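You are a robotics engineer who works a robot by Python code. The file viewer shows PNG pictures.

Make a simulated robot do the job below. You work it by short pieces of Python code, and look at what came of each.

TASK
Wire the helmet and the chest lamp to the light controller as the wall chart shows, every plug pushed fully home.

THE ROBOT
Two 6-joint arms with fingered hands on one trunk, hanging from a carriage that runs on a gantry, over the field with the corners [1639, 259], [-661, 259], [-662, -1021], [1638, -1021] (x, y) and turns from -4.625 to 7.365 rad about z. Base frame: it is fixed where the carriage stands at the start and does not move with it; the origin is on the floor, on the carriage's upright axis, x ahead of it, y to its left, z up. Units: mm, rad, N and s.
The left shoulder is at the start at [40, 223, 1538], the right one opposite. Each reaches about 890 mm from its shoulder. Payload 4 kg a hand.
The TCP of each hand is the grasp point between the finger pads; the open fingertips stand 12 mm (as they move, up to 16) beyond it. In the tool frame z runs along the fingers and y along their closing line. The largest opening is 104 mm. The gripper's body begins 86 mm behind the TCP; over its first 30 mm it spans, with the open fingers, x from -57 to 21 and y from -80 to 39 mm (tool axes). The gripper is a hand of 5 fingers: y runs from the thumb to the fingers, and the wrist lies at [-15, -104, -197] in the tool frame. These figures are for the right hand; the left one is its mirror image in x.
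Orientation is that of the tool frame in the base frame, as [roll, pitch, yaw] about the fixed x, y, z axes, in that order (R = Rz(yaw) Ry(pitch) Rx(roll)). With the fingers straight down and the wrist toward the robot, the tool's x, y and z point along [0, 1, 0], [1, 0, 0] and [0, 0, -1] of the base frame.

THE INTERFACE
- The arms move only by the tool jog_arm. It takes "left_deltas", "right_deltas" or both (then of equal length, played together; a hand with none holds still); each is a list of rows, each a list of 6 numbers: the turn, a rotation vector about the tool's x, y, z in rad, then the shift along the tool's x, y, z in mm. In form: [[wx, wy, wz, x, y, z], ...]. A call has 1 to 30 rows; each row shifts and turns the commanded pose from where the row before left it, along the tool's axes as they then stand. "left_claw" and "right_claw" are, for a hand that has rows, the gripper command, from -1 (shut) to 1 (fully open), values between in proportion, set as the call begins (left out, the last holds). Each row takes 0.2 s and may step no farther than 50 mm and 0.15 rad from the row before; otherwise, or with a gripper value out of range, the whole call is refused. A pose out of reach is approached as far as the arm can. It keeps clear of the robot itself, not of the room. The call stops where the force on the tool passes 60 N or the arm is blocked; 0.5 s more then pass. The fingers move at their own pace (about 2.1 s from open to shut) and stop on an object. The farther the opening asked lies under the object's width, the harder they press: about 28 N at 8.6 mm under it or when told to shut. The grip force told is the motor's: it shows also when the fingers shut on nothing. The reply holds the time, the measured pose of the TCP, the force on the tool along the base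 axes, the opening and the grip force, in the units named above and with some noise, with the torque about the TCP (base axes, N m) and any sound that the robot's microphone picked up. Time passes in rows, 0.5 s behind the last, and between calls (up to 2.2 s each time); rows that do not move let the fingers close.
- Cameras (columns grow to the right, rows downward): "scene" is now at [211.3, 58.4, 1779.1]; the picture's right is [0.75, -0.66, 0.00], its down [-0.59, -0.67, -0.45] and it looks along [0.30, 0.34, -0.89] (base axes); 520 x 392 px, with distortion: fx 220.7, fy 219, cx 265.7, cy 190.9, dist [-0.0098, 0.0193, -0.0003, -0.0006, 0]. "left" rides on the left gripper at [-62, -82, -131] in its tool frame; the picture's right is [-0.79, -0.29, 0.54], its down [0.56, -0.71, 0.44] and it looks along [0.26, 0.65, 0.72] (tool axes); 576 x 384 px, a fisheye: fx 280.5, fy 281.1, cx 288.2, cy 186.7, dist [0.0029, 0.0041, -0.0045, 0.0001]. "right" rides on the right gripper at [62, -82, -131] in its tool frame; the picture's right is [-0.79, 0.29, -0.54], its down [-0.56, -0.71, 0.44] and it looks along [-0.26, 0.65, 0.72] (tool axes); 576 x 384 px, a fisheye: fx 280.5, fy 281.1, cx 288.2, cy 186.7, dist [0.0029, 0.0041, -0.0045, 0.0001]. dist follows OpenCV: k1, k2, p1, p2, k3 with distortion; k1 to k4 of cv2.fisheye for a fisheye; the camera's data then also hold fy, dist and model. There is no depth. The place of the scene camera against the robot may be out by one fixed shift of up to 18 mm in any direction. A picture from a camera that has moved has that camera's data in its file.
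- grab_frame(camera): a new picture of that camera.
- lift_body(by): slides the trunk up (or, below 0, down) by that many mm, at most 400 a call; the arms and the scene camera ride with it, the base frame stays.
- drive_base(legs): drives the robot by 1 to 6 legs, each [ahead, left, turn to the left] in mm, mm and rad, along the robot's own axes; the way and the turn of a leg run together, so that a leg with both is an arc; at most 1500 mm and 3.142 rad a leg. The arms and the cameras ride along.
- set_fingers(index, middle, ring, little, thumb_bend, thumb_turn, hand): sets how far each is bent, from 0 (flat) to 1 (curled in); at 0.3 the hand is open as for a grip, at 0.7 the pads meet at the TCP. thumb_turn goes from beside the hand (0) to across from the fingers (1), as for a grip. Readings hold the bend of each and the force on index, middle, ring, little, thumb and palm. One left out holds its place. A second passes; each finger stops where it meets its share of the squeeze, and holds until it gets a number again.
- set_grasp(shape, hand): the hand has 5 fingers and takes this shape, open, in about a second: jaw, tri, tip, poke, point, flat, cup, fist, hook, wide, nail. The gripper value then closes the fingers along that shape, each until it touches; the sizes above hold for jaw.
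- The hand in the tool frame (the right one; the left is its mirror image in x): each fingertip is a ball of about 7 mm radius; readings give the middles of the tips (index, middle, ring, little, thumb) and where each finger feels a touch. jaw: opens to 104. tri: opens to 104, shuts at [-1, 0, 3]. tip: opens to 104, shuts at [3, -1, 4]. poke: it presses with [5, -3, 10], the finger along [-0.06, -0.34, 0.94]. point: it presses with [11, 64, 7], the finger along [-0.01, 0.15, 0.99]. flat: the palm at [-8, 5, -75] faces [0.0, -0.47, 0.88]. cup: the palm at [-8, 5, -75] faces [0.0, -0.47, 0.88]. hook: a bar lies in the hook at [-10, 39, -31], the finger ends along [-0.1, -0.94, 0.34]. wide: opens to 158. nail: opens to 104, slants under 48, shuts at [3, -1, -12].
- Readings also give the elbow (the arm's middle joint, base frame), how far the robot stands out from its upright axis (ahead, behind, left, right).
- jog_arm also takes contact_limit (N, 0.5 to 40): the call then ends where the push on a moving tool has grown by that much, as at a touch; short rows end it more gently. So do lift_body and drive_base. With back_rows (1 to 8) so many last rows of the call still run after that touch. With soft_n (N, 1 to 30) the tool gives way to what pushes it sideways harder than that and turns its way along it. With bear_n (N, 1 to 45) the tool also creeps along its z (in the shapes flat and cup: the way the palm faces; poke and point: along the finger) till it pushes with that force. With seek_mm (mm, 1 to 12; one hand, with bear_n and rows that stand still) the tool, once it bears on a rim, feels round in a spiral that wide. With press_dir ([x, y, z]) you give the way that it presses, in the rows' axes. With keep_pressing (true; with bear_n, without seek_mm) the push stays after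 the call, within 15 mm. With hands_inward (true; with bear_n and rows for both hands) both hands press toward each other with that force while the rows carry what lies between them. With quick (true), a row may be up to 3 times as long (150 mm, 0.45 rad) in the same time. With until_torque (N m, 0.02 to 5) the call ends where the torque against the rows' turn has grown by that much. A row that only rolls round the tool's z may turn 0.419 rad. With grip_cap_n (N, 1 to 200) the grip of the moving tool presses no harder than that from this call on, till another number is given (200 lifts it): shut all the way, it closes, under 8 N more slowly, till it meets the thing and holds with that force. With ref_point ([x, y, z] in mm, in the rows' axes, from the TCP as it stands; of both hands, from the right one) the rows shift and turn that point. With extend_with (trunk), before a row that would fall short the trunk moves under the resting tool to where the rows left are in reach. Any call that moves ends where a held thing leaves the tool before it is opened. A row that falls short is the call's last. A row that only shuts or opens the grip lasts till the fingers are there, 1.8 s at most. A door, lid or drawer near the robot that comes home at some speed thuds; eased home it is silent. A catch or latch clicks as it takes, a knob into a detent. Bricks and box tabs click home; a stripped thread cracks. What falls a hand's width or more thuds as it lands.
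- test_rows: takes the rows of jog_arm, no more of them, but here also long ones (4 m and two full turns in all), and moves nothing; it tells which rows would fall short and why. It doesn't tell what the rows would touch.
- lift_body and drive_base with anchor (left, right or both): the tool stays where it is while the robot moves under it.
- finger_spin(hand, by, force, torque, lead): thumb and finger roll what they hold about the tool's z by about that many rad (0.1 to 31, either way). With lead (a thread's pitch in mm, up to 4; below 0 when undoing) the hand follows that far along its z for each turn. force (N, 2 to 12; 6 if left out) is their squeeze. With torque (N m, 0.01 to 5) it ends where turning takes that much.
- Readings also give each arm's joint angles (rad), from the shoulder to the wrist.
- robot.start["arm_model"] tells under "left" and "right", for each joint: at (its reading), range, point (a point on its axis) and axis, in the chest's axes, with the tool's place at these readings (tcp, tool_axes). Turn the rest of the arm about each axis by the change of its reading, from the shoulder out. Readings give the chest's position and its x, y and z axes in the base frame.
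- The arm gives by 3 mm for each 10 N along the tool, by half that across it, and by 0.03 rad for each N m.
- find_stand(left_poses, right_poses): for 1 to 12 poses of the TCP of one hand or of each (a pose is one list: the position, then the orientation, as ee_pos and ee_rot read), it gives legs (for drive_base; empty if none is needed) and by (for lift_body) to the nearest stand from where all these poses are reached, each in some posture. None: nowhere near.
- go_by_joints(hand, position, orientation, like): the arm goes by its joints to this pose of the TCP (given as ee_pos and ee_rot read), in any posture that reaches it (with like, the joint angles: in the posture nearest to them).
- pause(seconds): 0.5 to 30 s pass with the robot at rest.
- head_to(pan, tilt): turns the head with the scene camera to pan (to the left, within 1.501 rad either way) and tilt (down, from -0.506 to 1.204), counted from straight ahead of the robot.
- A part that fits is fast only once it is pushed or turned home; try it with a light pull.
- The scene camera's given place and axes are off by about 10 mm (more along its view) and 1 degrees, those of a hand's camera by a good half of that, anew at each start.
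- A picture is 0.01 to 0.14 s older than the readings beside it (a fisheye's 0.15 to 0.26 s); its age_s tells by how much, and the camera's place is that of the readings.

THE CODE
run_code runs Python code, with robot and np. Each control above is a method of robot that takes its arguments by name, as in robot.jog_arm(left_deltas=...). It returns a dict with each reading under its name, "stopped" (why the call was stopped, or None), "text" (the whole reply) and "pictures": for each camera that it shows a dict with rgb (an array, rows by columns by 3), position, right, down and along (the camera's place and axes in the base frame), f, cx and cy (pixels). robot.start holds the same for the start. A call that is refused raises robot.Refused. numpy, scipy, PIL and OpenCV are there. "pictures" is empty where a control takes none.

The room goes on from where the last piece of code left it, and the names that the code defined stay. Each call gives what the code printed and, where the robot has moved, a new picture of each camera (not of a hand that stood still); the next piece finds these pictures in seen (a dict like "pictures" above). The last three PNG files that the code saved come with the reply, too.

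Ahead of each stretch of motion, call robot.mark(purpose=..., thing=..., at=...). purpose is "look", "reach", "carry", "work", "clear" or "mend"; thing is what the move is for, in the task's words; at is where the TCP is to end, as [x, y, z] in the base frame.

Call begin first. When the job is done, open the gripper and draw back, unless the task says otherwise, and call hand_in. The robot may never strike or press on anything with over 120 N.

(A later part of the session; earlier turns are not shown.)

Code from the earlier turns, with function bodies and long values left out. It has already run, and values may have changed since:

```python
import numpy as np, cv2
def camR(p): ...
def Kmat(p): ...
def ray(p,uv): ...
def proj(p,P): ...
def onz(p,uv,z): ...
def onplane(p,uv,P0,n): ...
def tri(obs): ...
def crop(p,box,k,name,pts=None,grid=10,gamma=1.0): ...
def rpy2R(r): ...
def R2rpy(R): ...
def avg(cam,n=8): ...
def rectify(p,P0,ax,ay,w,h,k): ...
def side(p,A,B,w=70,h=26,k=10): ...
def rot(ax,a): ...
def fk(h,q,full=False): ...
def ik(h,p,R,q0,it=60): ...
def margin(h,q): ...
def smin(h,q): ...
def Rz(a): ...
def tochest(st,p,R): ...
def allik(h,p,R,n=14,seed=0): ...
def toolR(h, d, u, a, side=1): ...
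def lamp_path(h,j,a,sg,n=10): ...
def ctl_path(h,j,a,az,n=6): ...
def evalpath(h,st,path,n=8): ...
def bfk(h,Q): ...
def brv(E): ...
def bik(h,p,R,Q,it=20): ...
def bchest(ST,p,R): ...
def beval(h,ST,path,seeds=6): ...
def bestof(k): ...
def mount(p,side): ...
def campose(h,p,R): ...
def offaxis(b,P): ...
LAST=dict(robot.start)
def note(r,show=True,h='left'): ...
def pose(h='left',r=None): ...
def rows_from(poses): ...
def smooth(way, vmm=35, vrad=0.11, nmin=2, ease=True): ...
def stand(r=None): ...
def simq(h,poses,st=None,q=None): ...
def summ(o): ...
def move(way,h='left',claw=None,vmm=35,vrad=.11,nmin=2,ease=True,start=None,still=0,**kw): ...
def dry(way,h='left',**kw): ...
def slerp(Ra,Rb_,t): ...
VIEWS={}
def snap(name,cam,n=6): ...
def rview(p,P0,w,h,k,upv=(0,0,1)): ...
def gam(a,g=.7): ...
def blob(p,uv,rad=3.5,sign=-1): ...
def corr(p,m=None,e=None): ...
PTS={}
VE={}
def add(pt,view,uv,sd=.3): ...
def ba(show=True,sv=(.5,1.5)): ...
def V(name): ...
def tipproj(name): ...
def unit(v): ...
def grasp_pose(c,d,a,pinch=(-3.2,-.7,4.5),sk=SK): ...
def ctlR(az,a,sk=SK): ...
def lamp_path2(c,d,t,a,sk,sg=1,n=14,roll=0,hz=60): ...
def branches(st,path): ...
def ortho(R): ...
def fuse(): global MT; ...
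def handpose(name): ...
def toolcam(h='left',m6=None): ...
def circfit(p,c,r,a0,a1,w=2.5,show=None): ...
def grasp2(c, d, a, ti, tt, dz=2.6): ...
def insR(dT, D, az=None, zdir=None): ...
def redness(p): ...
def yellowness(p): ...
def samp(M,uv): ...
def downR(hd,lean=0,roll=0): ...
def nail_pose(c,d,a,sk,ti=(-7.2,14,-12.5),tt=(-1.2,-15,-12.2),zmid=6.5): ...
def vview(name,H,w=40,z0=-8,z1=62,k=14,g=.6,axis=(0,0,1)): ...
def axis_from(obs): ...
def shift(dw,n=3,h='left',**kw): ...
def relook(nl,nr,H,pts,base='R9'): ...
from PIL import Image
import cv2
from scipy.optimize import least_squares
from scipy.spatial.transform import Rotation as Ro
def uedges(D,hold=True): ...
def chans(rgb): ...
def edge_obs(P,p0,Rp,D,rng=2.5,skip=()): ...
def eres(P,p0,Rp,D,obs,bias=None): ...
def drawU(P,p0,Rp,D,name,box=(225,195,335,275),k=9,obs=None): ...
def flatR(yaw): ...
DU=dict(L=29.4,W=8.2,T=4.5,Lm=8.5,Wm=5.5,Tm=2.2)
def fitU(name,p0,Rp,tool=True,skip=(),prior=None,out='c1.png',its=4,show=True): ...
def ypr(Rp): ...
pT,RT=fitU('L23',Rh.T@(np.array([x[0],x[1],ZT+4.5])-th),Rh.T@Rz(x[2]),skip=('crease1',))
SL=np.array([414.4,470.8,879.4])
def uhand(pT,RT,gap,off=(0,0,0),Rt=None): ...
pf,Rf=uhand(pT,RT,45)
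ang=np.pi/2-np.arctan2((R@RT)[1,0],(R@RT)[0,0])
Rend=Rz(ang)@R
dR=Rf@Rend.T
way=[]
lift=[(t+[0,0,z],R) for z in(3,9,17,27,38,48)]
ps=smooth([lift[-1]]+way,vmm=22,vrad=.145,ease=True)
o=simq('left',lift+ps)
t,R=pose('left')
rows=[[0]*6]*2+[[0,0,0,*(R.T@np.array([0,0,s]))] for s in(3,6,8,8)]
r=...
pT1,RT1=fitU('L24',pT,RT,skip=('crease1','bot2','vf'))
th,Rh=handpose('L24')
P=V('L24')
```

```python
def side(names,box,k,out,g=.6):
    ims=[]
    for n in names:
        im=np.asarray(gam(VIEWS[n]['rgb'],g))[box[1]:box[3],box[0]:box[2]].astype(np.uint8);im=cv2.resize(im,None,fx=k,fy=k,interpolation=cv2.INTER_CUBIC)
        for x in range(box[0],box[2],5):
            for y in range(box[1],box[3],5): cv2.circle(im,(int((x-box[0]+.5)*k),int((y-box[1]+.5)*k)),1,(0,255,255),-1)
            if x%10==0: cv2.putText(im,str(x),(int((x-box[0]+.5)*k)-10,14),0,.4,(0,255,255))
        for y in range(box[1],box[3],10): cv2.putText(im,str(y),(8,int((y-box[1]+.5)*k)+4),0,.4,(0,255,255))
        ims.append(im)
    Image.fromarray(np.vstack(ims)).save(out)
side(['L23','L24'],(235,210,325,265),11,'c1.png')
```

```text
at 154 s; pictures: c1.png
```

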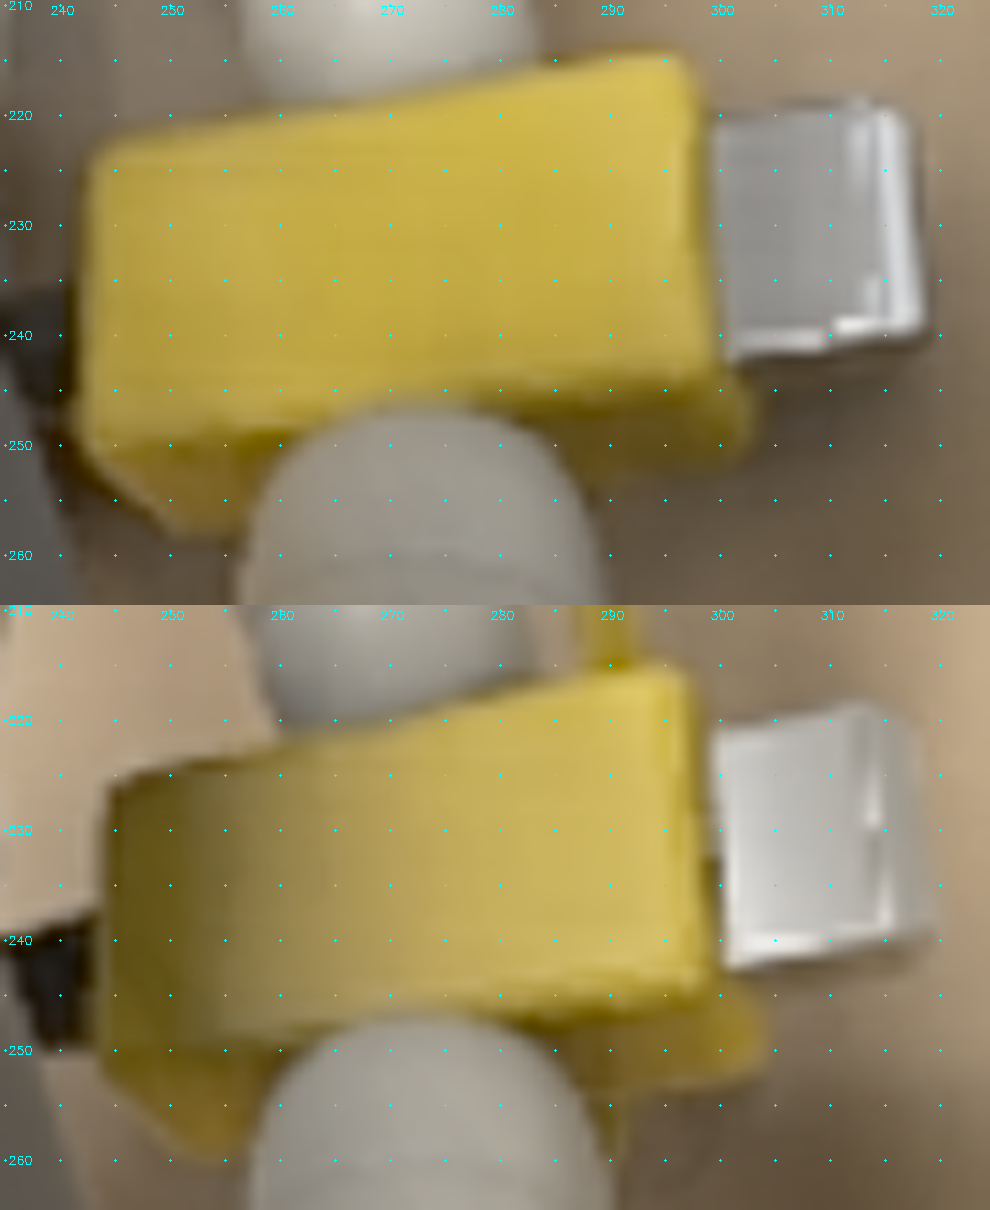

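```python
TC=toolcam()
CU=np.array([(-29.4,8.2,4.5),(0,8.2,4.5),(-29.4,-8.2,4.5),(-29.4,-8.2,-4.5),(0,-8.2,-4.5),(8.5,5.5,1.5),(8.5,-5.5,1.)])
U23=np.array([(243,222.3),(297.5,213.8),(241.5,250),(250.5,258.3),(303,251.5),(317,219),(318.7,240)])
U24=np.array([(244.3,225.3),(297.7,215.0),(243.3,252),(253,260.2),(304.2,252),(318,219),(319.5,240)])
base23=np.array([proj(TC,pT+RT@x) for x in CU]);print((U23-base23).round(1))
pin=np.array([-15.5,0,0])
def dpose(U,dm=(0,0,0),sp=.6):
    def f(v):
        R_=RT@Ro.from_rotvec(v[3:]).as_matrix();p_=pT+RT@pin+v[:3]-R_@pin
        return np.r_[np.ravel([proj(TC,p_+R_@x) for x in CU]-base23-(U-U23))/.35,(v[:3]-dm)/sp,v[3:]/.08]
    so=least_squares(f,np.zeros(6));v=so.x;R_=RT@Ro.from_rotvec(v[3:]).as_matrix();p_=pT+RT@pin+v[:3]-R_@pin
    print('d',v[:3],ypr(RT.T@R_),'sd',np.sqrt(np.diag(np.linalg.inv(so.jac.T@so.jac)))*[1,1,1,57.3,57.3,57.3],'res',so.fun[:14].round(1));return p_,R_
pT1,RT1=dpose(U24,np.array([.15,-.85,.2]))
th,Rh=handpose('L24');print(th,th+Rh@pT1,ypr(Rh@RT1))
for f in (0,4): print(RT1.T@(np.array(LAST['left_fingertips'][f])-pT1),RT1.T@(np.array(LAST['left_touch'][f])-pT1))
# the box's face, rectified
P=V('L24')
for uv in[(404.3,198.3),(403.5,204.5),(410.2,229.6),(411.5,224)]: print(onplane(P,uv,SL-[0,.8,0],np.array([0,1.,0])))
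for uv in[(394.3,147.5),(430,266),(501,247),(452,136.8)]: print(onz(P,uv,890.5))
for uv in[(417,290),(472.5,278)]: print(onz(P,uv,852))
crop(P,(395,190,425,238),20,'c2.png',grid=5)
```

```text
[[-0.3 -0.3]
 [-0.6  0. ]
 [ 0.1 -1.4]
 [ 2.   0.2]
 [-0.8  0.3]
 [ 0.5  0.3]
 [ 0.3  0.9]]
d [-0.03 -0.7   0.85] [ 0.6  2.9 -1. ] sd [0.18 0.25 0.35 1.04 0.85 0.48] res [ 0.5 -1.3  0.6 -1.3 -0.4  0.6 -0.5  1.   0.9  0.4 -1.3  0.5 -0.   0.1]
[411.33 401.3  865.82] [414.48 417.66 880.26] [90.9  2.8 -0.9]
[-16.37  13.69  -0.44] [-16.91   9.81  -2.98]
[-15.57 -12.93  -1.12] [-15.12  -8.    -2.35]
[406.91 470.   883.66]
[406.89 470.   877.9 ]
[421.1  470.   877.77]
[421.18 470.   883.67]
[379.69 471.64 890.5 ]
[444.71 471.8  890.5 ]
[444.25 505.76 890.5 ]
[379.22 505.51 890.5 ]
[444.72 471.85 852.  ]
[445.36 504.12 852.  ]
at 154 s; pictures: c2.png
```

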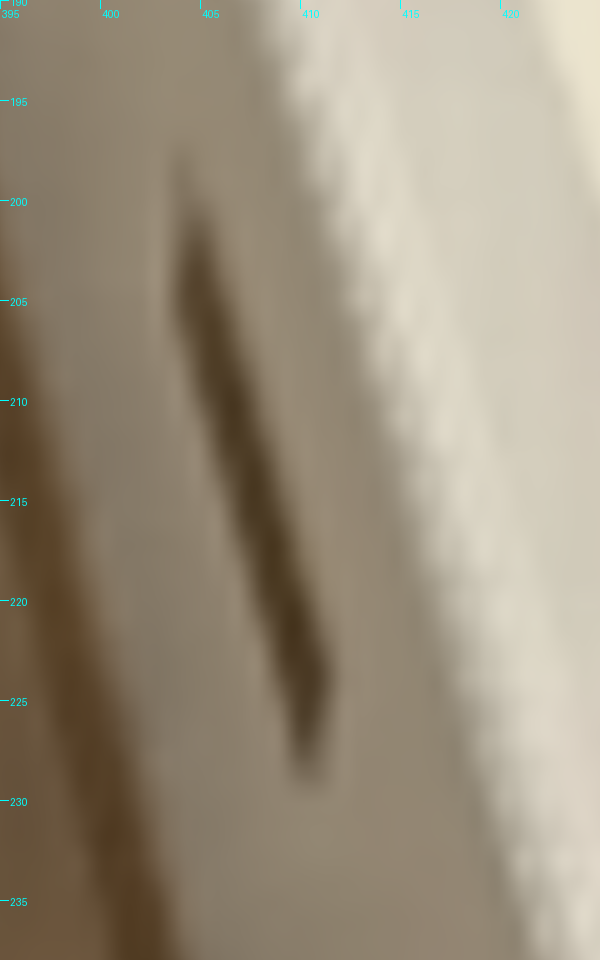

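```python
SL=np.array([413.4,470.2,879.5])
pf,Rf=uhand(pT1,RT1,8,Rt=Rz(np.radians(90.3)));print(pf-th,R2rpy(Rf))
robot.mark(purpose='carry',thing="flat plug of the yellow lead to the helmet's slot",at=pf.tolist())
r=move([(pf,Rf)],start=(th,Rh),vmm=9)
print(LAST['left_fingertips'])
a=snap('L25','left',30);b=snap('R25','right',60)
side(['L25'],(235,195,365,275),8,'c1.png',g=.8)
crop(V('R25'),(285,0,325,40),22,'c3.png',grid=5,gamma=.8,pts=[proj(V('R25'),SL)])
```

```text
[-1.48 35.39  0.11] [ 3.13  0.27 -1.29]
t 155.5 stop: None | left [408.6, 437.3, 865.4] [3.136, 0.268, -1.284] F [0.7, 0.3, -1.1] T [0.0, 0.01, -0.06] gap 11.4 grip 8.7
   extra {'left_touch': [[-4.5, 5.6, -9.8], None, None, None, [-2.6, -10.8, -12.3]], "left joints allow a turn about the tool's z of": [1.92, -0.698]}
[[-6.7, 9.6, -11.7], [10.0, -2.5, -58.4], [27.1, -4.4, -66.5], [42.9, -6.7, -71.8], [-0.2, -16.2, -13.0]]
L25 mount [ -60.61  -81.68 -131.07]
R25 mount [  62.25  -81.14 -130.64]
at 156 s; pictures: scene, left, c1.png, c3.png
```

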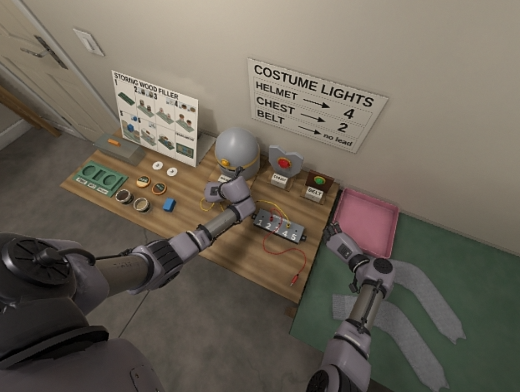

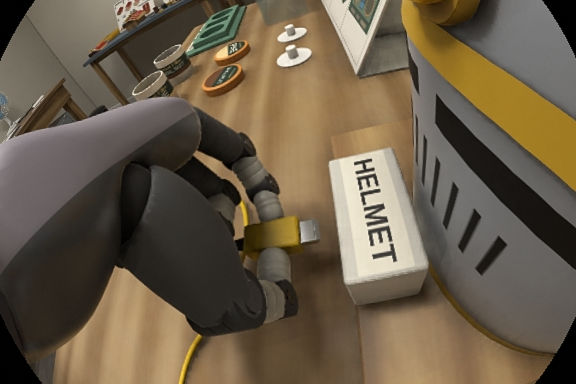

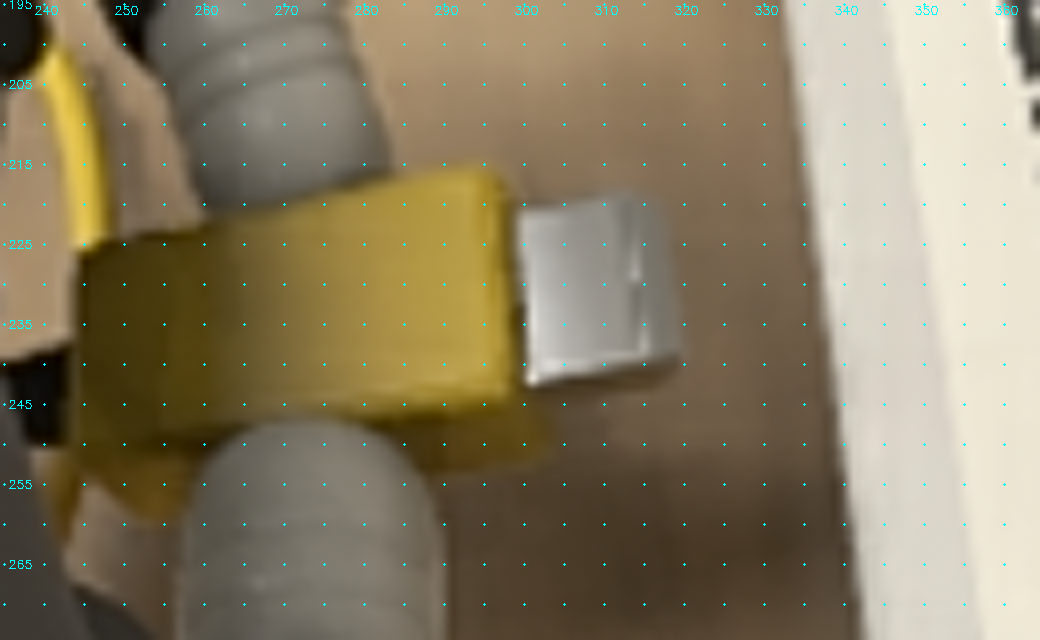

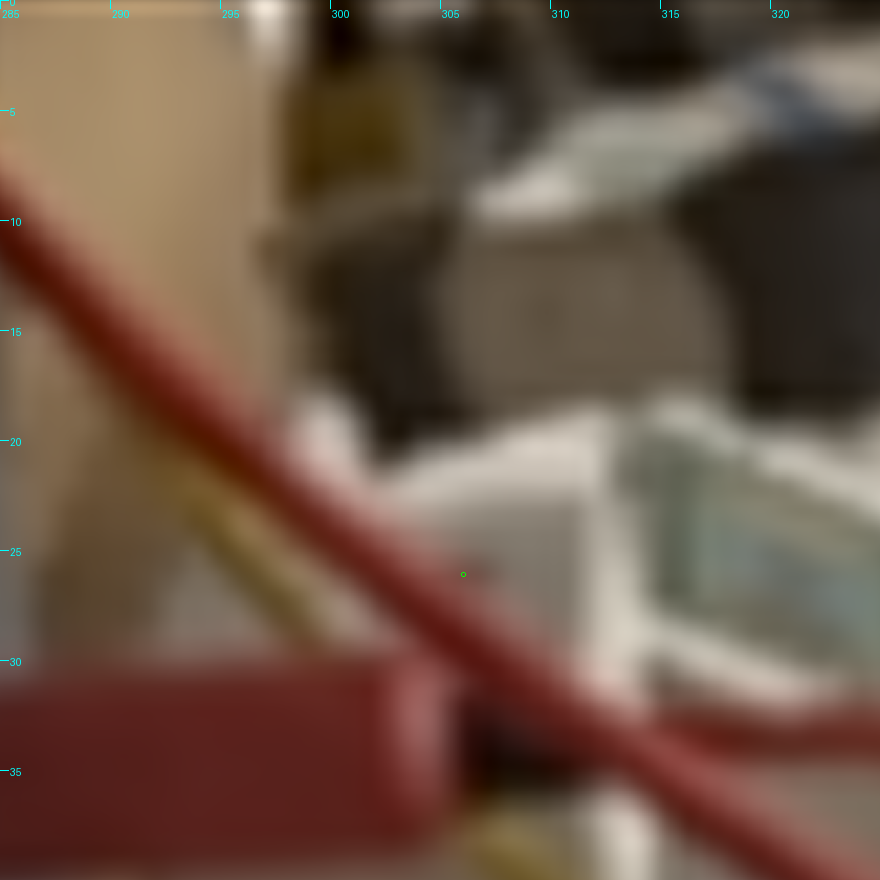

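```python
th,Rh=handpose('L25');pw,Rw=th+Rh@pT1,Rh@RT1;print(th,pw,ypr(Rw))
for nm in('R25','R24'):
    for k in('position','right','down','along','tcp'): VIEWS[nm][k]=VIEWS['R9'][k]
    VIEWS[nm]['raw']=VIEWS['R9']['raw'];VE[nm]=VE['R9']
PR=V('R25');print(PR['position'],proj(PR,SL),proj(PR,PTS['h2']),proj(PR,PTS['chest']))
drawU(PR,pw,Rw,DU,'c1.png',box=(285,0,325,40),k=22)
im=np.vstack([gam(rectify(V(n),SL+[0,-15,0],np.array([0,1.,0]),np.array([0,0,-1.]),110,44,9),.8) for n in('R25','R24')]).astype(np.uint8).copy()
for o in(0,44*9):
    im[o+22*9,::5]=(0,255,0);im[o:o+44*9:5,70*9]=(0,255,0)
Image.fromarray(im).save('c2.png')
crop(V('L25'),(320,135,440,315),5,'c3.png')
```

```text
[408.74 436.28 865.35] [412.23 453.27 878.97] [90.4  0.2 -0.1]
[972.16 312.01 929.05] [305.51  26.15] [279.68  36.41] [305.65 124.52]
at 156 s; pictures: c1.png, c2.png, c3.png
```

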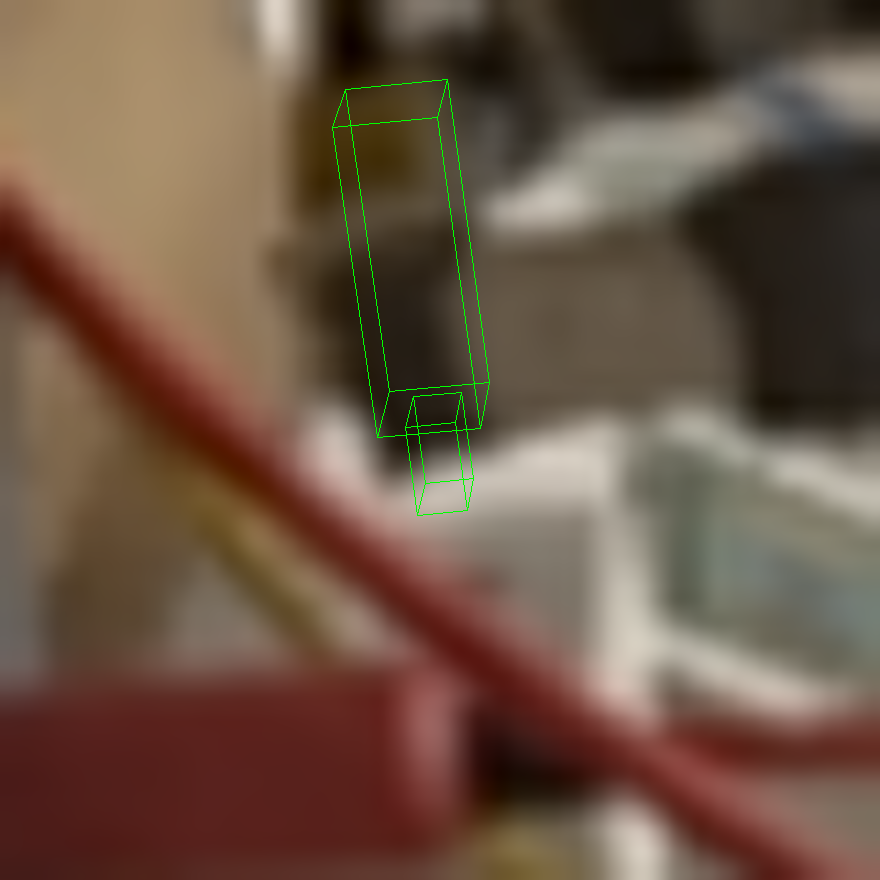

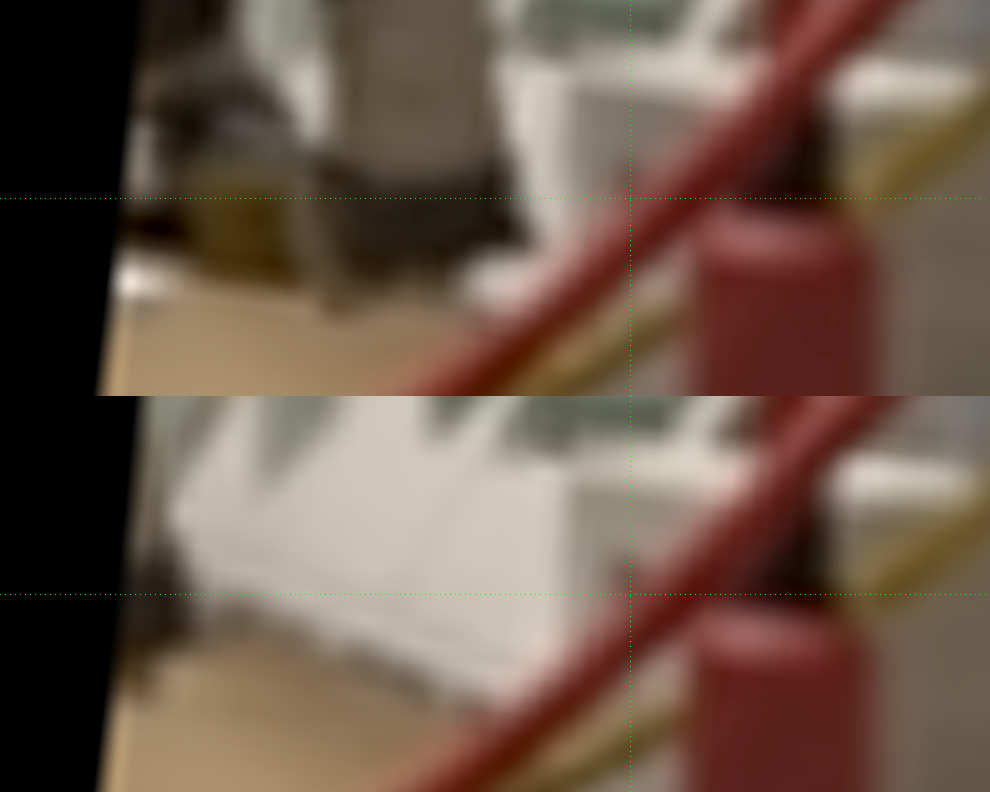

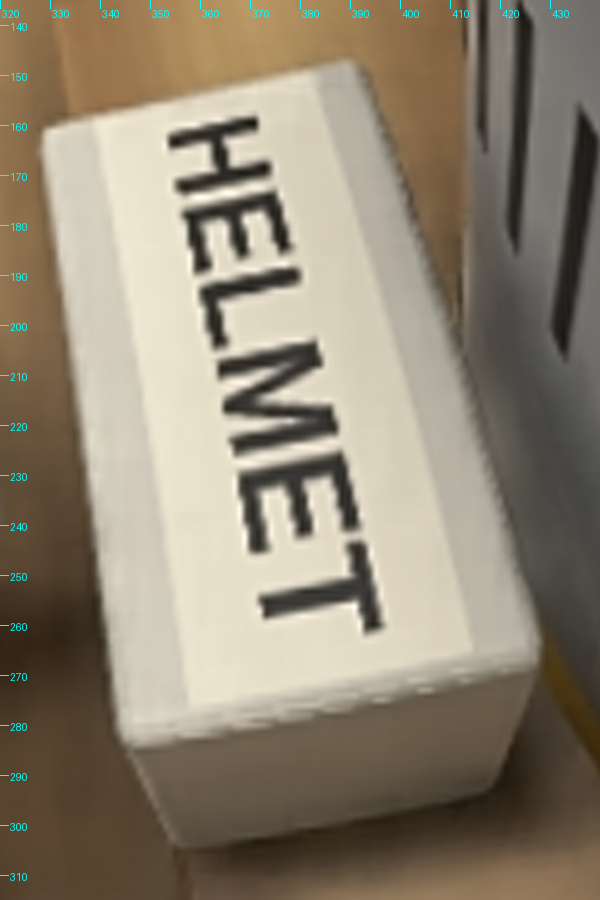

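```python
a,b=relook('L26','R26',SL,None)
b=snap('R26','right',120)
for k in('position','right','down','along','tcp'): b[k]=VIEWS['R9'][k]
b['raw']=VIEWS['R9']['raw'];VE['R26']=VE['R9']
def shiftest(n1,n2,box):
    A=np.float32(VIEWS[n1]['rgb'].mean(2));B=np.float32(VIEWS[n2]['rgb'].mean(2))
    w=np.eye(2,3,dtype=np.float32);w[:,2]=box[:2]
    cc,w=cv2.findTransformECC(A[box[1]:box[3],box[0]:box[2]].copy(),B,w,cv2.MOTION_TRANSLATION,(3,100,1e-6),None,1);return w[:,2]-box[:2],cc
print(shiftest('L25','L26',(345,150,420,280)),shiftest('L21','L21b',(295,238,332,275)),shiftest('R25','R26',(290,2,325,24)),shiftest('R24','R26',(290,26,325,50)))
print(VIEWS['L25'].get('age_s'),VIEWS['L25']['position'],VIEWS['L26']['position'])
A=VIEWS['R26']['rgb'];B=VIEWS['R24']['rgb']
PD=dict(V('R26'));PD['rgb']=np.clip(255*(A+3)/(B+3)*.8,0,255)
im=np.vstack([gam(rectify(P_,SL+[0,-20,0],np.array([0,1.,0]),np.array([0,0,-1.]),80,36,13),g) for P_,g in((V('R26'),.55),(PD,1))]).astype(np.uint8).copy()
for o in(0,36*13):
    im[o+18*13,::5]=(0,255,0);im[o:o+36*13:5,60*13]=(0,255,0)
    for z in(-10,-5,5,10): im[o+(18-z)*13,::20]=(0,255,255)
Image.fromarray(im).save('c2.png')
```

```text
L26 mount [ -60.61  -81.68 -131.07]
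R26 mount [  62.25  -81.14 -130.64]
R26 mount [  62.25  -81.14 -130.64]
(array([0., 0.]), 0.999990516171598) (array([ 0., -0.]), 0.9999783657799655) (array([-0.,  0.]), 0.9999967630546651) (array([0.08, 0.2 ]), 0.9865751588281187)
0.204 [ 480.9  483.5 1007.4] [ 480.9  483.5 1007.4]
at 156 s; pictures: c2.png
```

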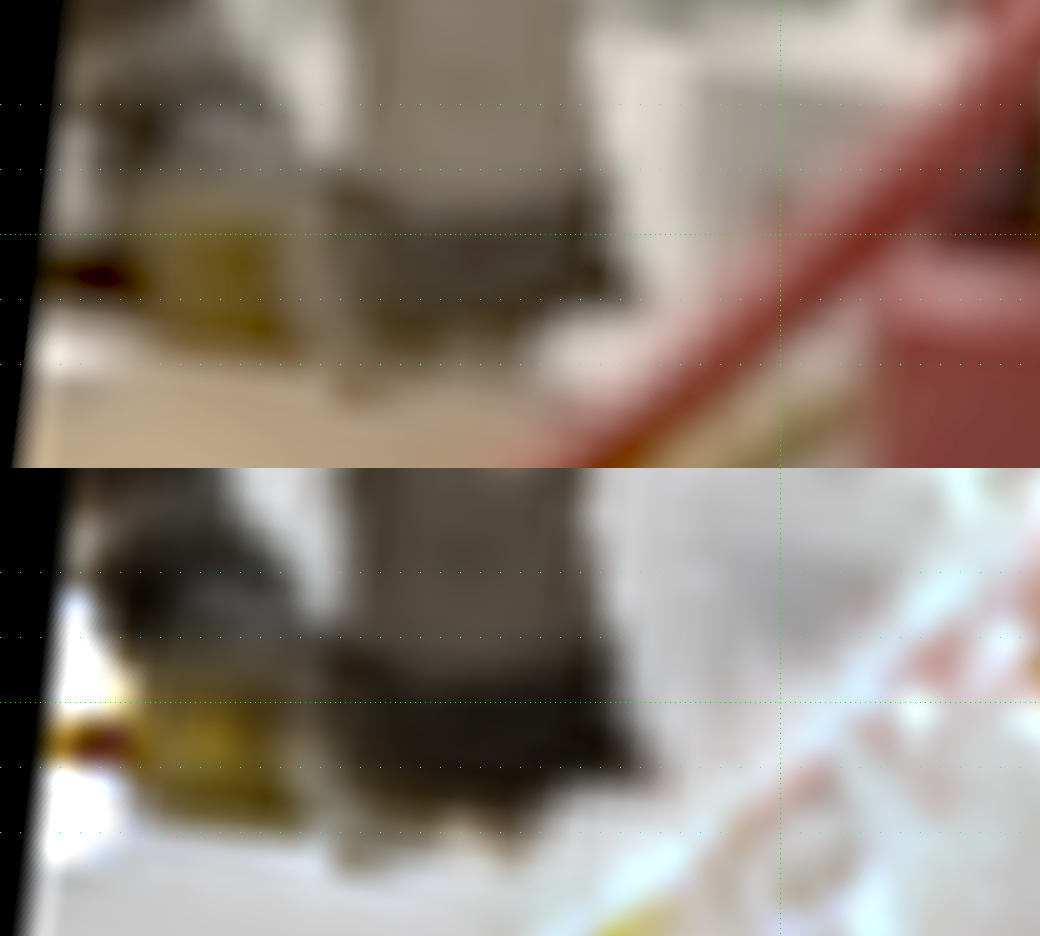

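```python
def toprect(n,c0,z,w=72,h=40,k=8): return np.float32(rectify(V(n),np.array([c0[0],c0[1],z]),np.array([1,0,0.]),np.array([0,-1,0.]),w,h,k)).mean(2)
c0=(413,487.5)
A=toprect('L24',c0,891.5);B=toprect('L26',c0,891.5)
Image.fromarray(np.vstack([A,B]).astype(np.uint8)).save('c1.png')
w=np.eye(2,3,dtype=np.float32);w[:,2]=(56,80)
cc,w=cv2.findTransformECC(A[80:240,56:520].copy(),B,w,cv2.MOTION_AFFINE,(3,200,1e-7),None,3);print(cc,w)
cB=w@np.array([288-56,160-80,1]);dxy=(cB-[288,160])/8*[1,-1];print('offset of the label in L26',dxy,'scale',w[0,0],w[1,1],'rot',np.degrees(w[1,0]))
s24=np.mean([onz(V('L24'),uv,z) for uv,z in[((404.3,198.3),882.4),((403.5,204.5),876.6),((410.2,229.6),876.6),((411.5,224),882.4)]],0);print('slot in L24',s24)
for uv in [(412.2,200),(415,215),(419,230)]: print('crease',onplane(V('L24'),uv,s24,np.array([0,1.,0])))
for uv in [(328.3,161),(391,147),(427.5,265.5),(344.5,283)]: print(onz(V('L26'),uv,891))
P=V('L26');th,Rh=handpose('L26');pw=th+Rh@pT1;tipw=pw+Rh@RT1@[8.5,0,0]
for X in(pw,tipw): print(X,onz(P,proj(P,X),879.5-3.8))
```

```text
0.9903907214685488 [[ 0.99 -0.   56.7 ]
 [ 0.    0.99 72.28]]
offset of the label in L26 [-0.12  0.92] scale 0.9942119 0.9942836 rot 0.19159573
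slot in L24 [413.35 470.28 879.5 ]
crease [416.32 470.28 896.54]
crease [422.22 470.28 893.74]
crease [429.32 470.28 893.42]
[380.21 472.99 891.  ]
[380.22 506.22 891.  ]
[443.92 506.25 891.  ]
[444.32 472.98 891.  ]
[412.22 453.82 879.39] [410.18 452.87 875.7 ]
[412.15 462.32 879.42] [410.09 461.63 875.7 ]
at 156 s; pictures: c1.png
```

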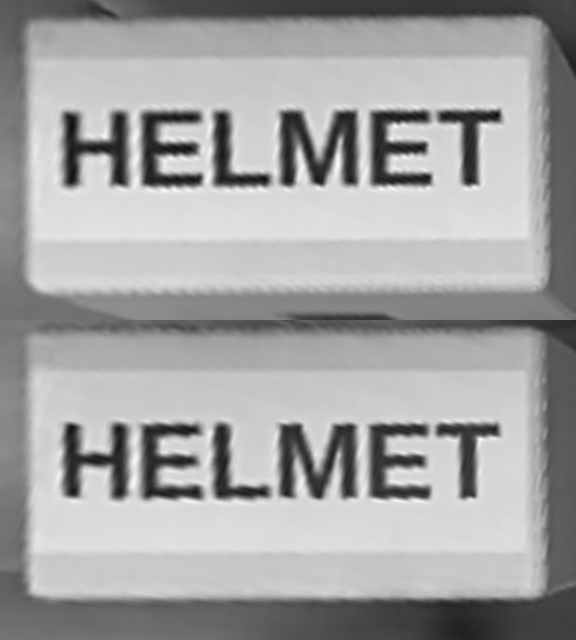

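```python
print([(k,np.round(v['position']).tolist()) for k,v in VIEWS.items() if v['cam']=='right'])
ims=[]
for n in('R9','R26'):
    print(shiftest(n,'R26',(285,105,325,150)),shiftest(n,'R26',(309,8,335,30)))
    im=gam(rectify(V(n),SL+[0,-10,0],np.array([0,1.,0]),np.array([0,0,-1.]),70,40,12),1).astype(np.uint8).copy()
    im[20*12,::5]=(0,255,0);im[::5,45*12]=(0,255,0)
    for z in(-15,-10,-5,5,10,15): im[(20-z)*12,::20]=(0,255,255)
    ims.append(im)
Image.fromarray(np.vstack(ims)).save('c1.png')
ims=[]
for n,H in(('L20',PTS['belt']),('R26',PTS['chest']),('L24',s24)):
    im=gam(rectify(V(n),np.array(H)+[0,0,-4],np.array([1,0,0.]),np.array([0,0,-1.]),80,48,7),1).astype(np.uint8).copy()
    im[20*7,::5]=(0,255,0);im[::5,40*7]=(0,255,0)
    for z in(-25,-20,-15,-10,-5,5,10,15): im[(20-z)*7,::20]=(0,255,255)
    ims.append(im)
Image.fromarray(np.vstack(ims)).save('c2.png')
```

```text
[('R0', [536.0, 140.0, 1113.0]), ('R1', [536.0, 140.0, 1113.0]), ('R2', [470.0, -78.0, 984.0]), ('R3', [976.0, 305.0, 983.0]), ('R4', [977.0, 306.0, 984.0]), ('R5', [978.0, 306.0, 984.0]), ('R6', [978.0, 306.0, 984.0]), ('R7', [978.0, 306.0, 984.0]), ('R8', [978.0, 306.0, 984.0]), ('R9', [976.0, 307.0, 929.0]), ('R10', [976.0, 307.0, 929.0]), ('R11', [976.0, 307.0, 929.0]), ('R12', [976.0, 307.0, 929.0]), ('R13', [976.0, 307.0, 929.0]), ('R14', [976.0, 306.0, 929.0]), ('R15', [976.0, 307.0, 929.0]), ('R16', [976.0, 307.0, 929.0]), ('R17', [976.0, 307.0, 929.0]), ('R18', [976.0, 307.0, 929.0]), ('R19', [976.0, 307.0, 929.0]), ('R20', [975.0, 307.0, 929.0]), ('R21', [976.0, 307.0, 929.0]), ('R22', [976.0, 307.0, 929.0]), ('R23', [976.0, 307.0, 929.0]), ('R24', [976.0, 307.0, 929.0]), ('R25', [976.0, 307.0, 929.0]), ('R26', [976.0, 307.0, 929.0])]
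Traceback (most recent call last):
  File "code115", line 4, in <module>
    print(shiftest(n,'R26',(285,105,325,150)),shiftest(n,'R26',(309,8,335,30)))
                                              ~~~~~~~~^^^^^^^^^^^^^^^^^^^^^^^^
  File "code113", line 8, in shiftest
    cc,w=cv2.findTransformECC(A[box[1]:box[3],box[0]:box[2]].copy(),B,w,cv2.MOTION_TRANSLATION,(3,100,1e-6),None,1);return w[:,2]-box[:2],cc
         ~~~~~~~~~~~~~~~~~~~~^^^^^^^^^^^^^^^^^^^^^^^^^^^^^^^^^^^^^^^^^^^^^^^^^^^^^^^^^^^^^^^^^^^^^^^^^^^^^^^^^^^^^^
cv2.error: OpenCV(4.12.0) /io/opencv/modules/video/src/ecc.cpp:574: error: (-7:Iterations do not converge) NaN encountered. in function 'findTransformECC'
at 156 s; pictures: none, as the robot has not moved
```

```python
ims=[]
for n in('R9','R10','R12','R13','R14','R15','R20'):
    out=[]
    for bx in((285,105,325,150),(312,12,332,30),(235,30,275,70)):
        try: out.append(np.round(shiftest(n,'R26',bx)[0],2).tolist()+[round(shiftest(n,'R26',bx)[1],2)])
        except Exception as e: out.append(None)
    print(n,out)
for n in('R9','R13','R26'):
    im=gam(rectify(V(n),SL+[0,-10,0],np.array([0,1.,0]),np.array([0,0,-1.]),70,36,10),1).astype(np.uint8).copy()
    im[18*10,::5]=(0,255,0);im[::5,45*10]=(0,255,0)
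    for z in(-15,-10,-5,5,10,15): im[(18-z)*10,::20]=(0,255,255)
    ims.append(im)
Image.fromarray(np.vstack(ims)).save('c1.png')
ims=[]
for n,H in(('L20',PTS['belt']),('R26',PTS['chest']),('L24',s24)):
    im=gam(rectify(V(n),np.array(H)+[0,0,-4],np.array([1,0,0.]),np.array([0,0,-1.]),80,48,7),1).astype(np.uint8).copy()
    im[20*7,::5]=(0,255,0);im[::5,40*7]=(0,255,0)
    for z in(-25,-20,-15,-10,-5,5,10,15): im[(20-z)*7,::20]=(0,255,255)
    ims.append(im)
Image.fromarray(np.vstack(ims)).save('c2.png')
```

```text
R9 [[-0.01, -0.3, 0.99], [1.41, -5.63, 0.45], [-0.07, -0.57, 0.95]]
R10 [[0.02, -0.09, 1.0], None, [-0.05, 0.02, 0.95]]
R12 [[-0.01, 0.08, 1.0], None, [-0.14, 0.42, 0.95]]
R13 [[0.02, -0.13, 1.0], None, [-0.06, -0.06, 0.95]]
R14 [[-0.07, 0.03, 0.99], None, [-0.22, 0.04, 0.97]]
R15 [[0.08, -0.18, 0.99], [-3.78, 1.25, 0.58], [0.28, -0.42, 0.95]]
R20 [[-0.03, -0.18, 0.99], None, [-0.24, -0.61, 0.99]]
at 156 s; pictures: c1.png, c2.png
```

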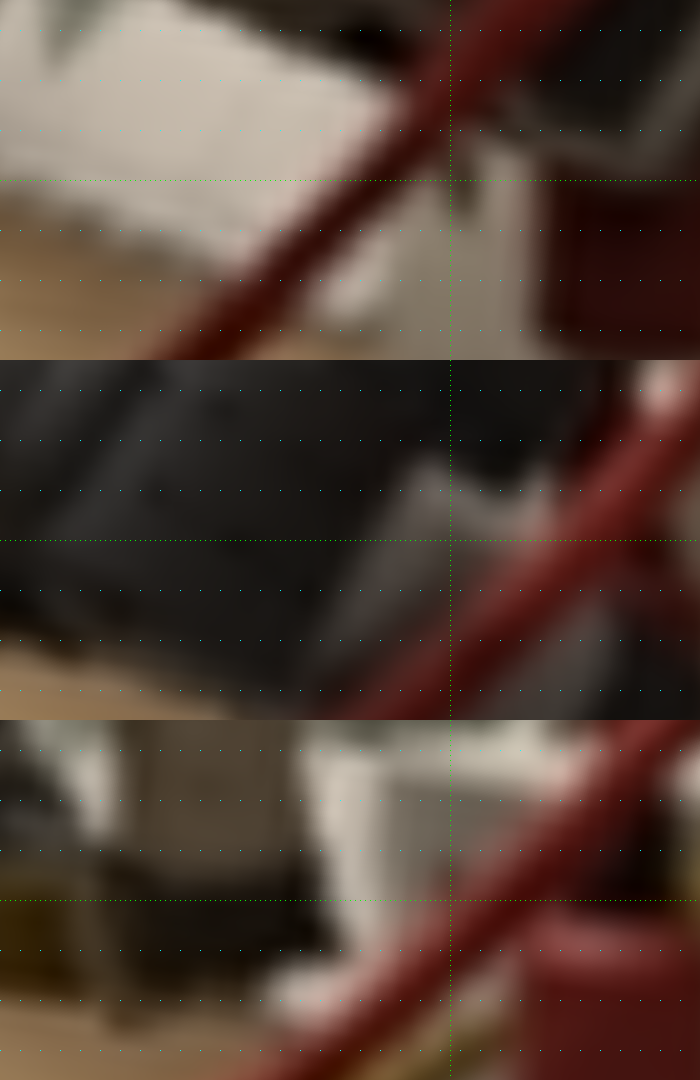

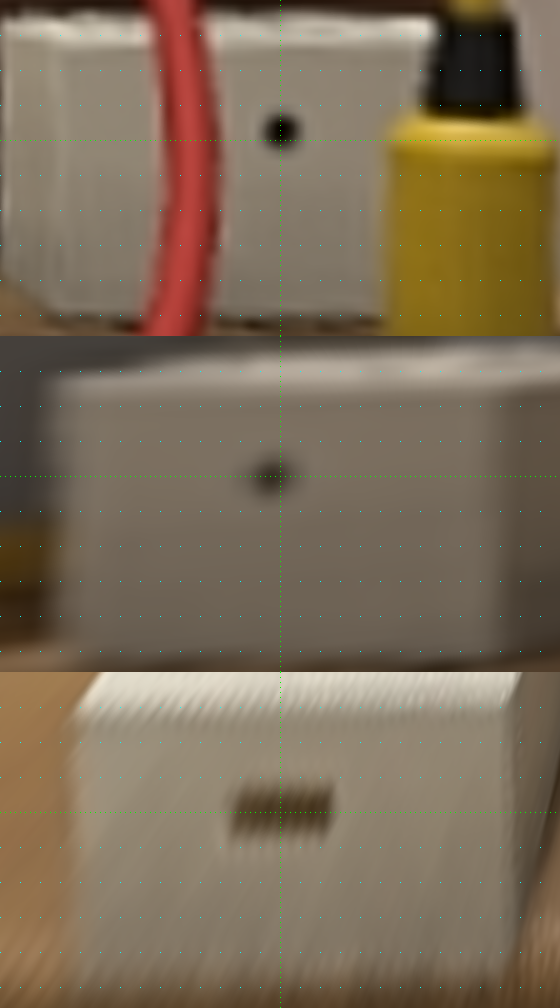

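```python
t,R=pose('left')
rows=[[0,0,0,*(R.T@np.array(v))] for v in([1.3,2,1.5],[1.1,2.5,1.2],[.3,1.5,.3],[0,0,0])]
r=note(robot.jog_arm(left_deltas=rows))
a,b=relook('L27','R27',SL,None)
b=snap('R27','right',120)
for k in('position','right','down','along','tcp'): b[k]=VIEWS['R9'][k]
b['raw']=VIEWS['R9']['raw'];VE['R27']=VE['R9']
print(shiftest('R26','R27',(285,105,325,150)),shiftest('L26','L27',(245,212,320,250)))
def sideR(names,H,out,g=.6,w=80,h=36,k=12,yo=-20):
    ims=[]
    for n in names:
        im=gam(rectify(V(n),H+[0,yo,0],np.array([0,1.,0]),np.array([0,0,-1.]),w,h,k),g).astype(np.uint8).copy()
        im[h//2*k,::5]=(0,255,0);im[::5,int((w/2-yo)*k)]=(0,255,0)
        for z in(-15,-10,-5,5,10,15):
            if abs(z)<h/2: im[(h//2-z)*k,::20]=(0,255,255)
        ims.append(im)
    Image.fromarray(np.vstack(ims)).save(out)
sideR(['R26','R27'],SL,'c1.png')
def boxoff(n):
    A=toprect('L24',c0,891.5);B=toprect(n,c0,891.5)
    w=np.eye(2,3,dtype=np.float32);w[:,2]=(56,76)
    cc,w=cv2.findTransformECC(A[80:240,56:520].copy(),B,w,cv2.MOTION_AFFINE,(3,200,1e-7),None,5)
    cB=w@np.array([288-56,160-80,1]);dxy=(cB-[288,160])/8*[1,-1];sc=(w[0,0]*3+w[1,1])/4
    P=V(n);C=P['position'];lab=np.array([c0[0]+dxy[0],c0[1]+dxy[1],891.5]);lab=C+(lab-C)/sc
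    sl=lab+np.array([412.3-c0[0],470.7-c0[1],-14]);print(n,'cc',round(cc,3),'scale',sc,'slot',sl);return sl
for n in('L26','L27'):
    sl=boxoff(n);th,Rh=handpose(n);tipw=th+Rh@(pT1+RT1@[8.5,0,0]);print(th,'tip at the slot height:',onz(V(n),proj(V(n),tipw),sl[2])-sl,ypr(Rh@RT1))
side(['L27'],(235,195,365,275),8,'c2.png',g=.8)
```

```text
t 156.4 stop: None | left [412.1, 442.1, 867.6] [3.137, 0.265, -1.291] F [0.4, 0.2, 0.2] T [-0.02, 0.01, -0.01] gap 11.4 grip 7.9
   extra {'left_touch': [[-4.0, 6.2, -10.6], None, None, None, [-1.9, -10.6, -11.6]], "left joints allow a turn about the tool's z of": [1.92, -0.698]}
L27 mount [ -61.44  -82.31 -130.22]
R27 mount [  62.19  -81.14 -130.57]
R27 mount [  62.19  -81.14 -130.57]
(array([0.04, 0.12]), 0.9975527906551614) (array([-0.08,  0.08]), 0.9615060229888597)
L26 cc 0.991 scale 0.9942316 slot [411.81 471.65 876.88]
[408.73 436.85 865.75] tip at the slot height: [-1.06 -9.8   0.  ] [90.4  0.2 -0.1]
L27 cc 0.991 scale 0.9900486 slot [413.25 470.1  876.42]
[412.64 442.6  867.36] tip at the slot height: [ 0.43 -2.85  0.  ] [90.1  0.  -0.2]
at 156 s; pictures: scene, left, c1.png, c2.png
```

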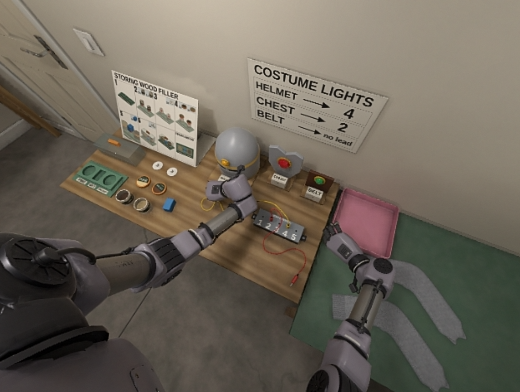

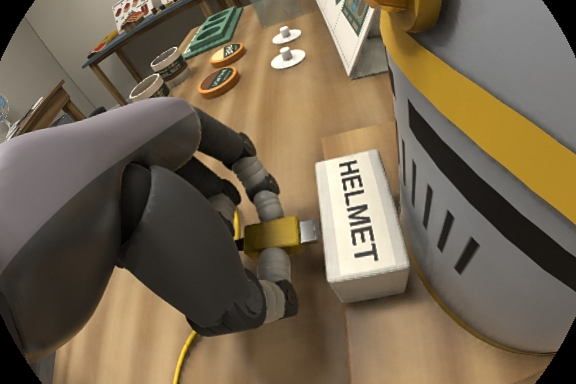

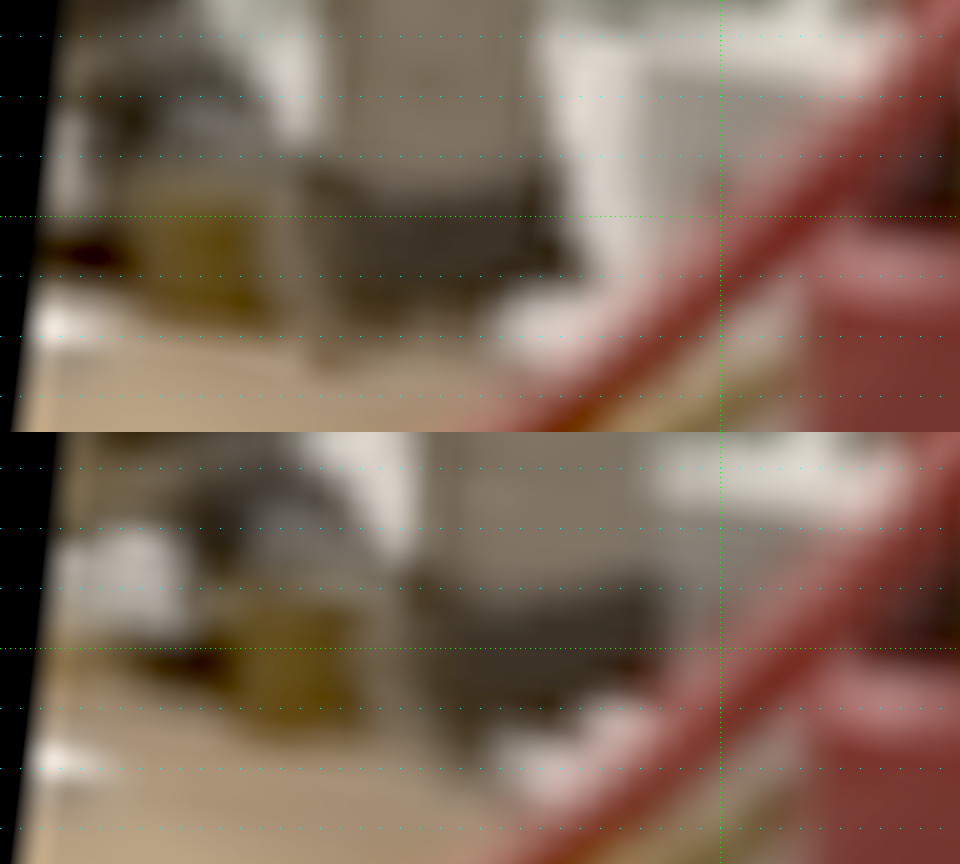

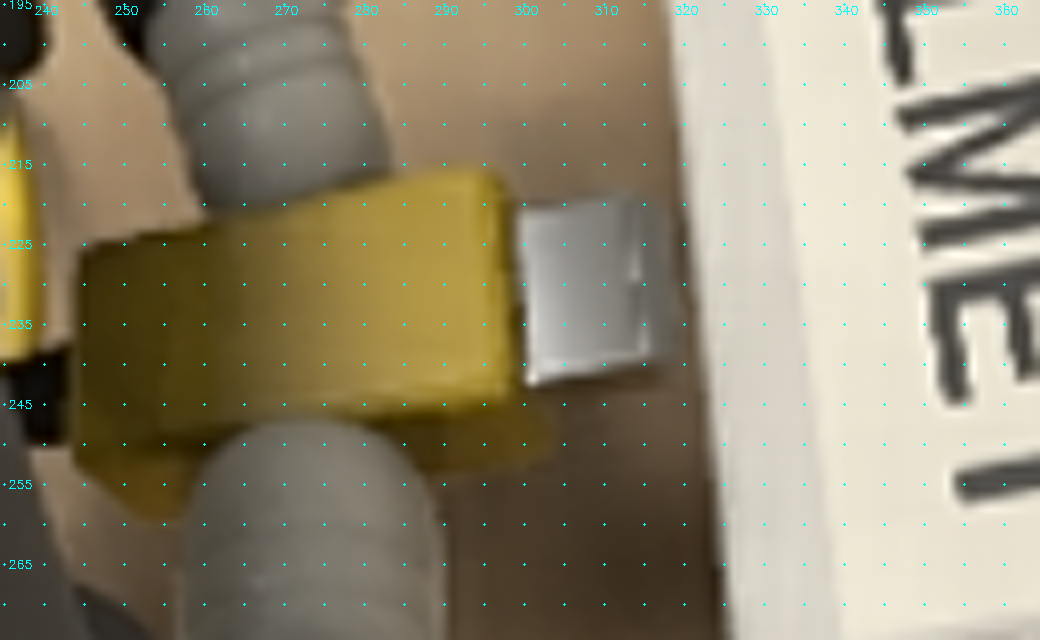

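```python
t,R=pose('left');t27=th.copy()
robot.mark(purpose='work',thing="flat plug into the helmet's slot",at=(t+[0,12,.7]).tolist())
rows=[[0,0,0,*(R.T@np.array(v))] for v in([0,1,.7],[0,1.2,0],[0,1.3,0],[0,1.5,0],[0,1.5,0],[0,1.5,0],[0,1.5,0],[0,1.5,0],[0,1.5,0],[0,0,0],[0,0,0])]
r=note(robot.jog_arm(left_deltas=rows,contact_limit=5))
print(pose('left')[0]-t27,LAST['left_fingertips'])
a,b=relook('L28','R28',SL,None)
side(['L27','L28'],(235,205,345,265),9,'c2.png',g=.8)
sl=boxoff('L28');th,Rh=handpose('L28');tipw=th+Rh@(pT1+RT1@[8.5,0,0]);print(th,'tip at the slot height:',onz(V('L28'),proj(V('L28'),tipw),sl[2])-sl)
sideR(['R27','R28'],SL,'c1.png')
```

```text
t 158.6 stop: stopped in row 8 (left hand): the force on the tool changed by as much as was asked; the commanded pose now lies on the row's line, as far along as the tool got | left [411.5, 448.9, 867.3] [3.137, 0.267, -1.291] F [0.4, -0.9, 1.0] T [0.02, 0.04, -0.05] gap 11.3 grip 18.2
   extra {'left_touch': [[-4.1, 6.5, -8.7], None, None, None, [-2.5, -11.1, -8.7]], "left joints allow a turn about the tool's z of": [1.92, -0.698], 'stopped in row 8 (left hand)': "the force on the tool changed by as much as was asked; the commanded pose now lies on the row's line, as far along as the tool got"}
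[-1.14  6.3  -0.06] [[-6.7, 9.6, -11.7], [10.0, -2.5, -58.4], [27.1, -4.4, -66.5], [42.9, -6.7, -71.8], [-0.2, -16.2, -13.0]]
L28 mount [ -62.7   -83.2  -131.59]
R28 mount [  62.22  -81.13 -130.57]
L28 cc 0.988 scale 0.99408233 slot [412.5  470.25 876.85]
[412.75 450.06 868.8 ] tip at the slot height: [0.75 4.29 0.  ]
at 159 s; pictures: scene, left, c2.png, c1.png
```

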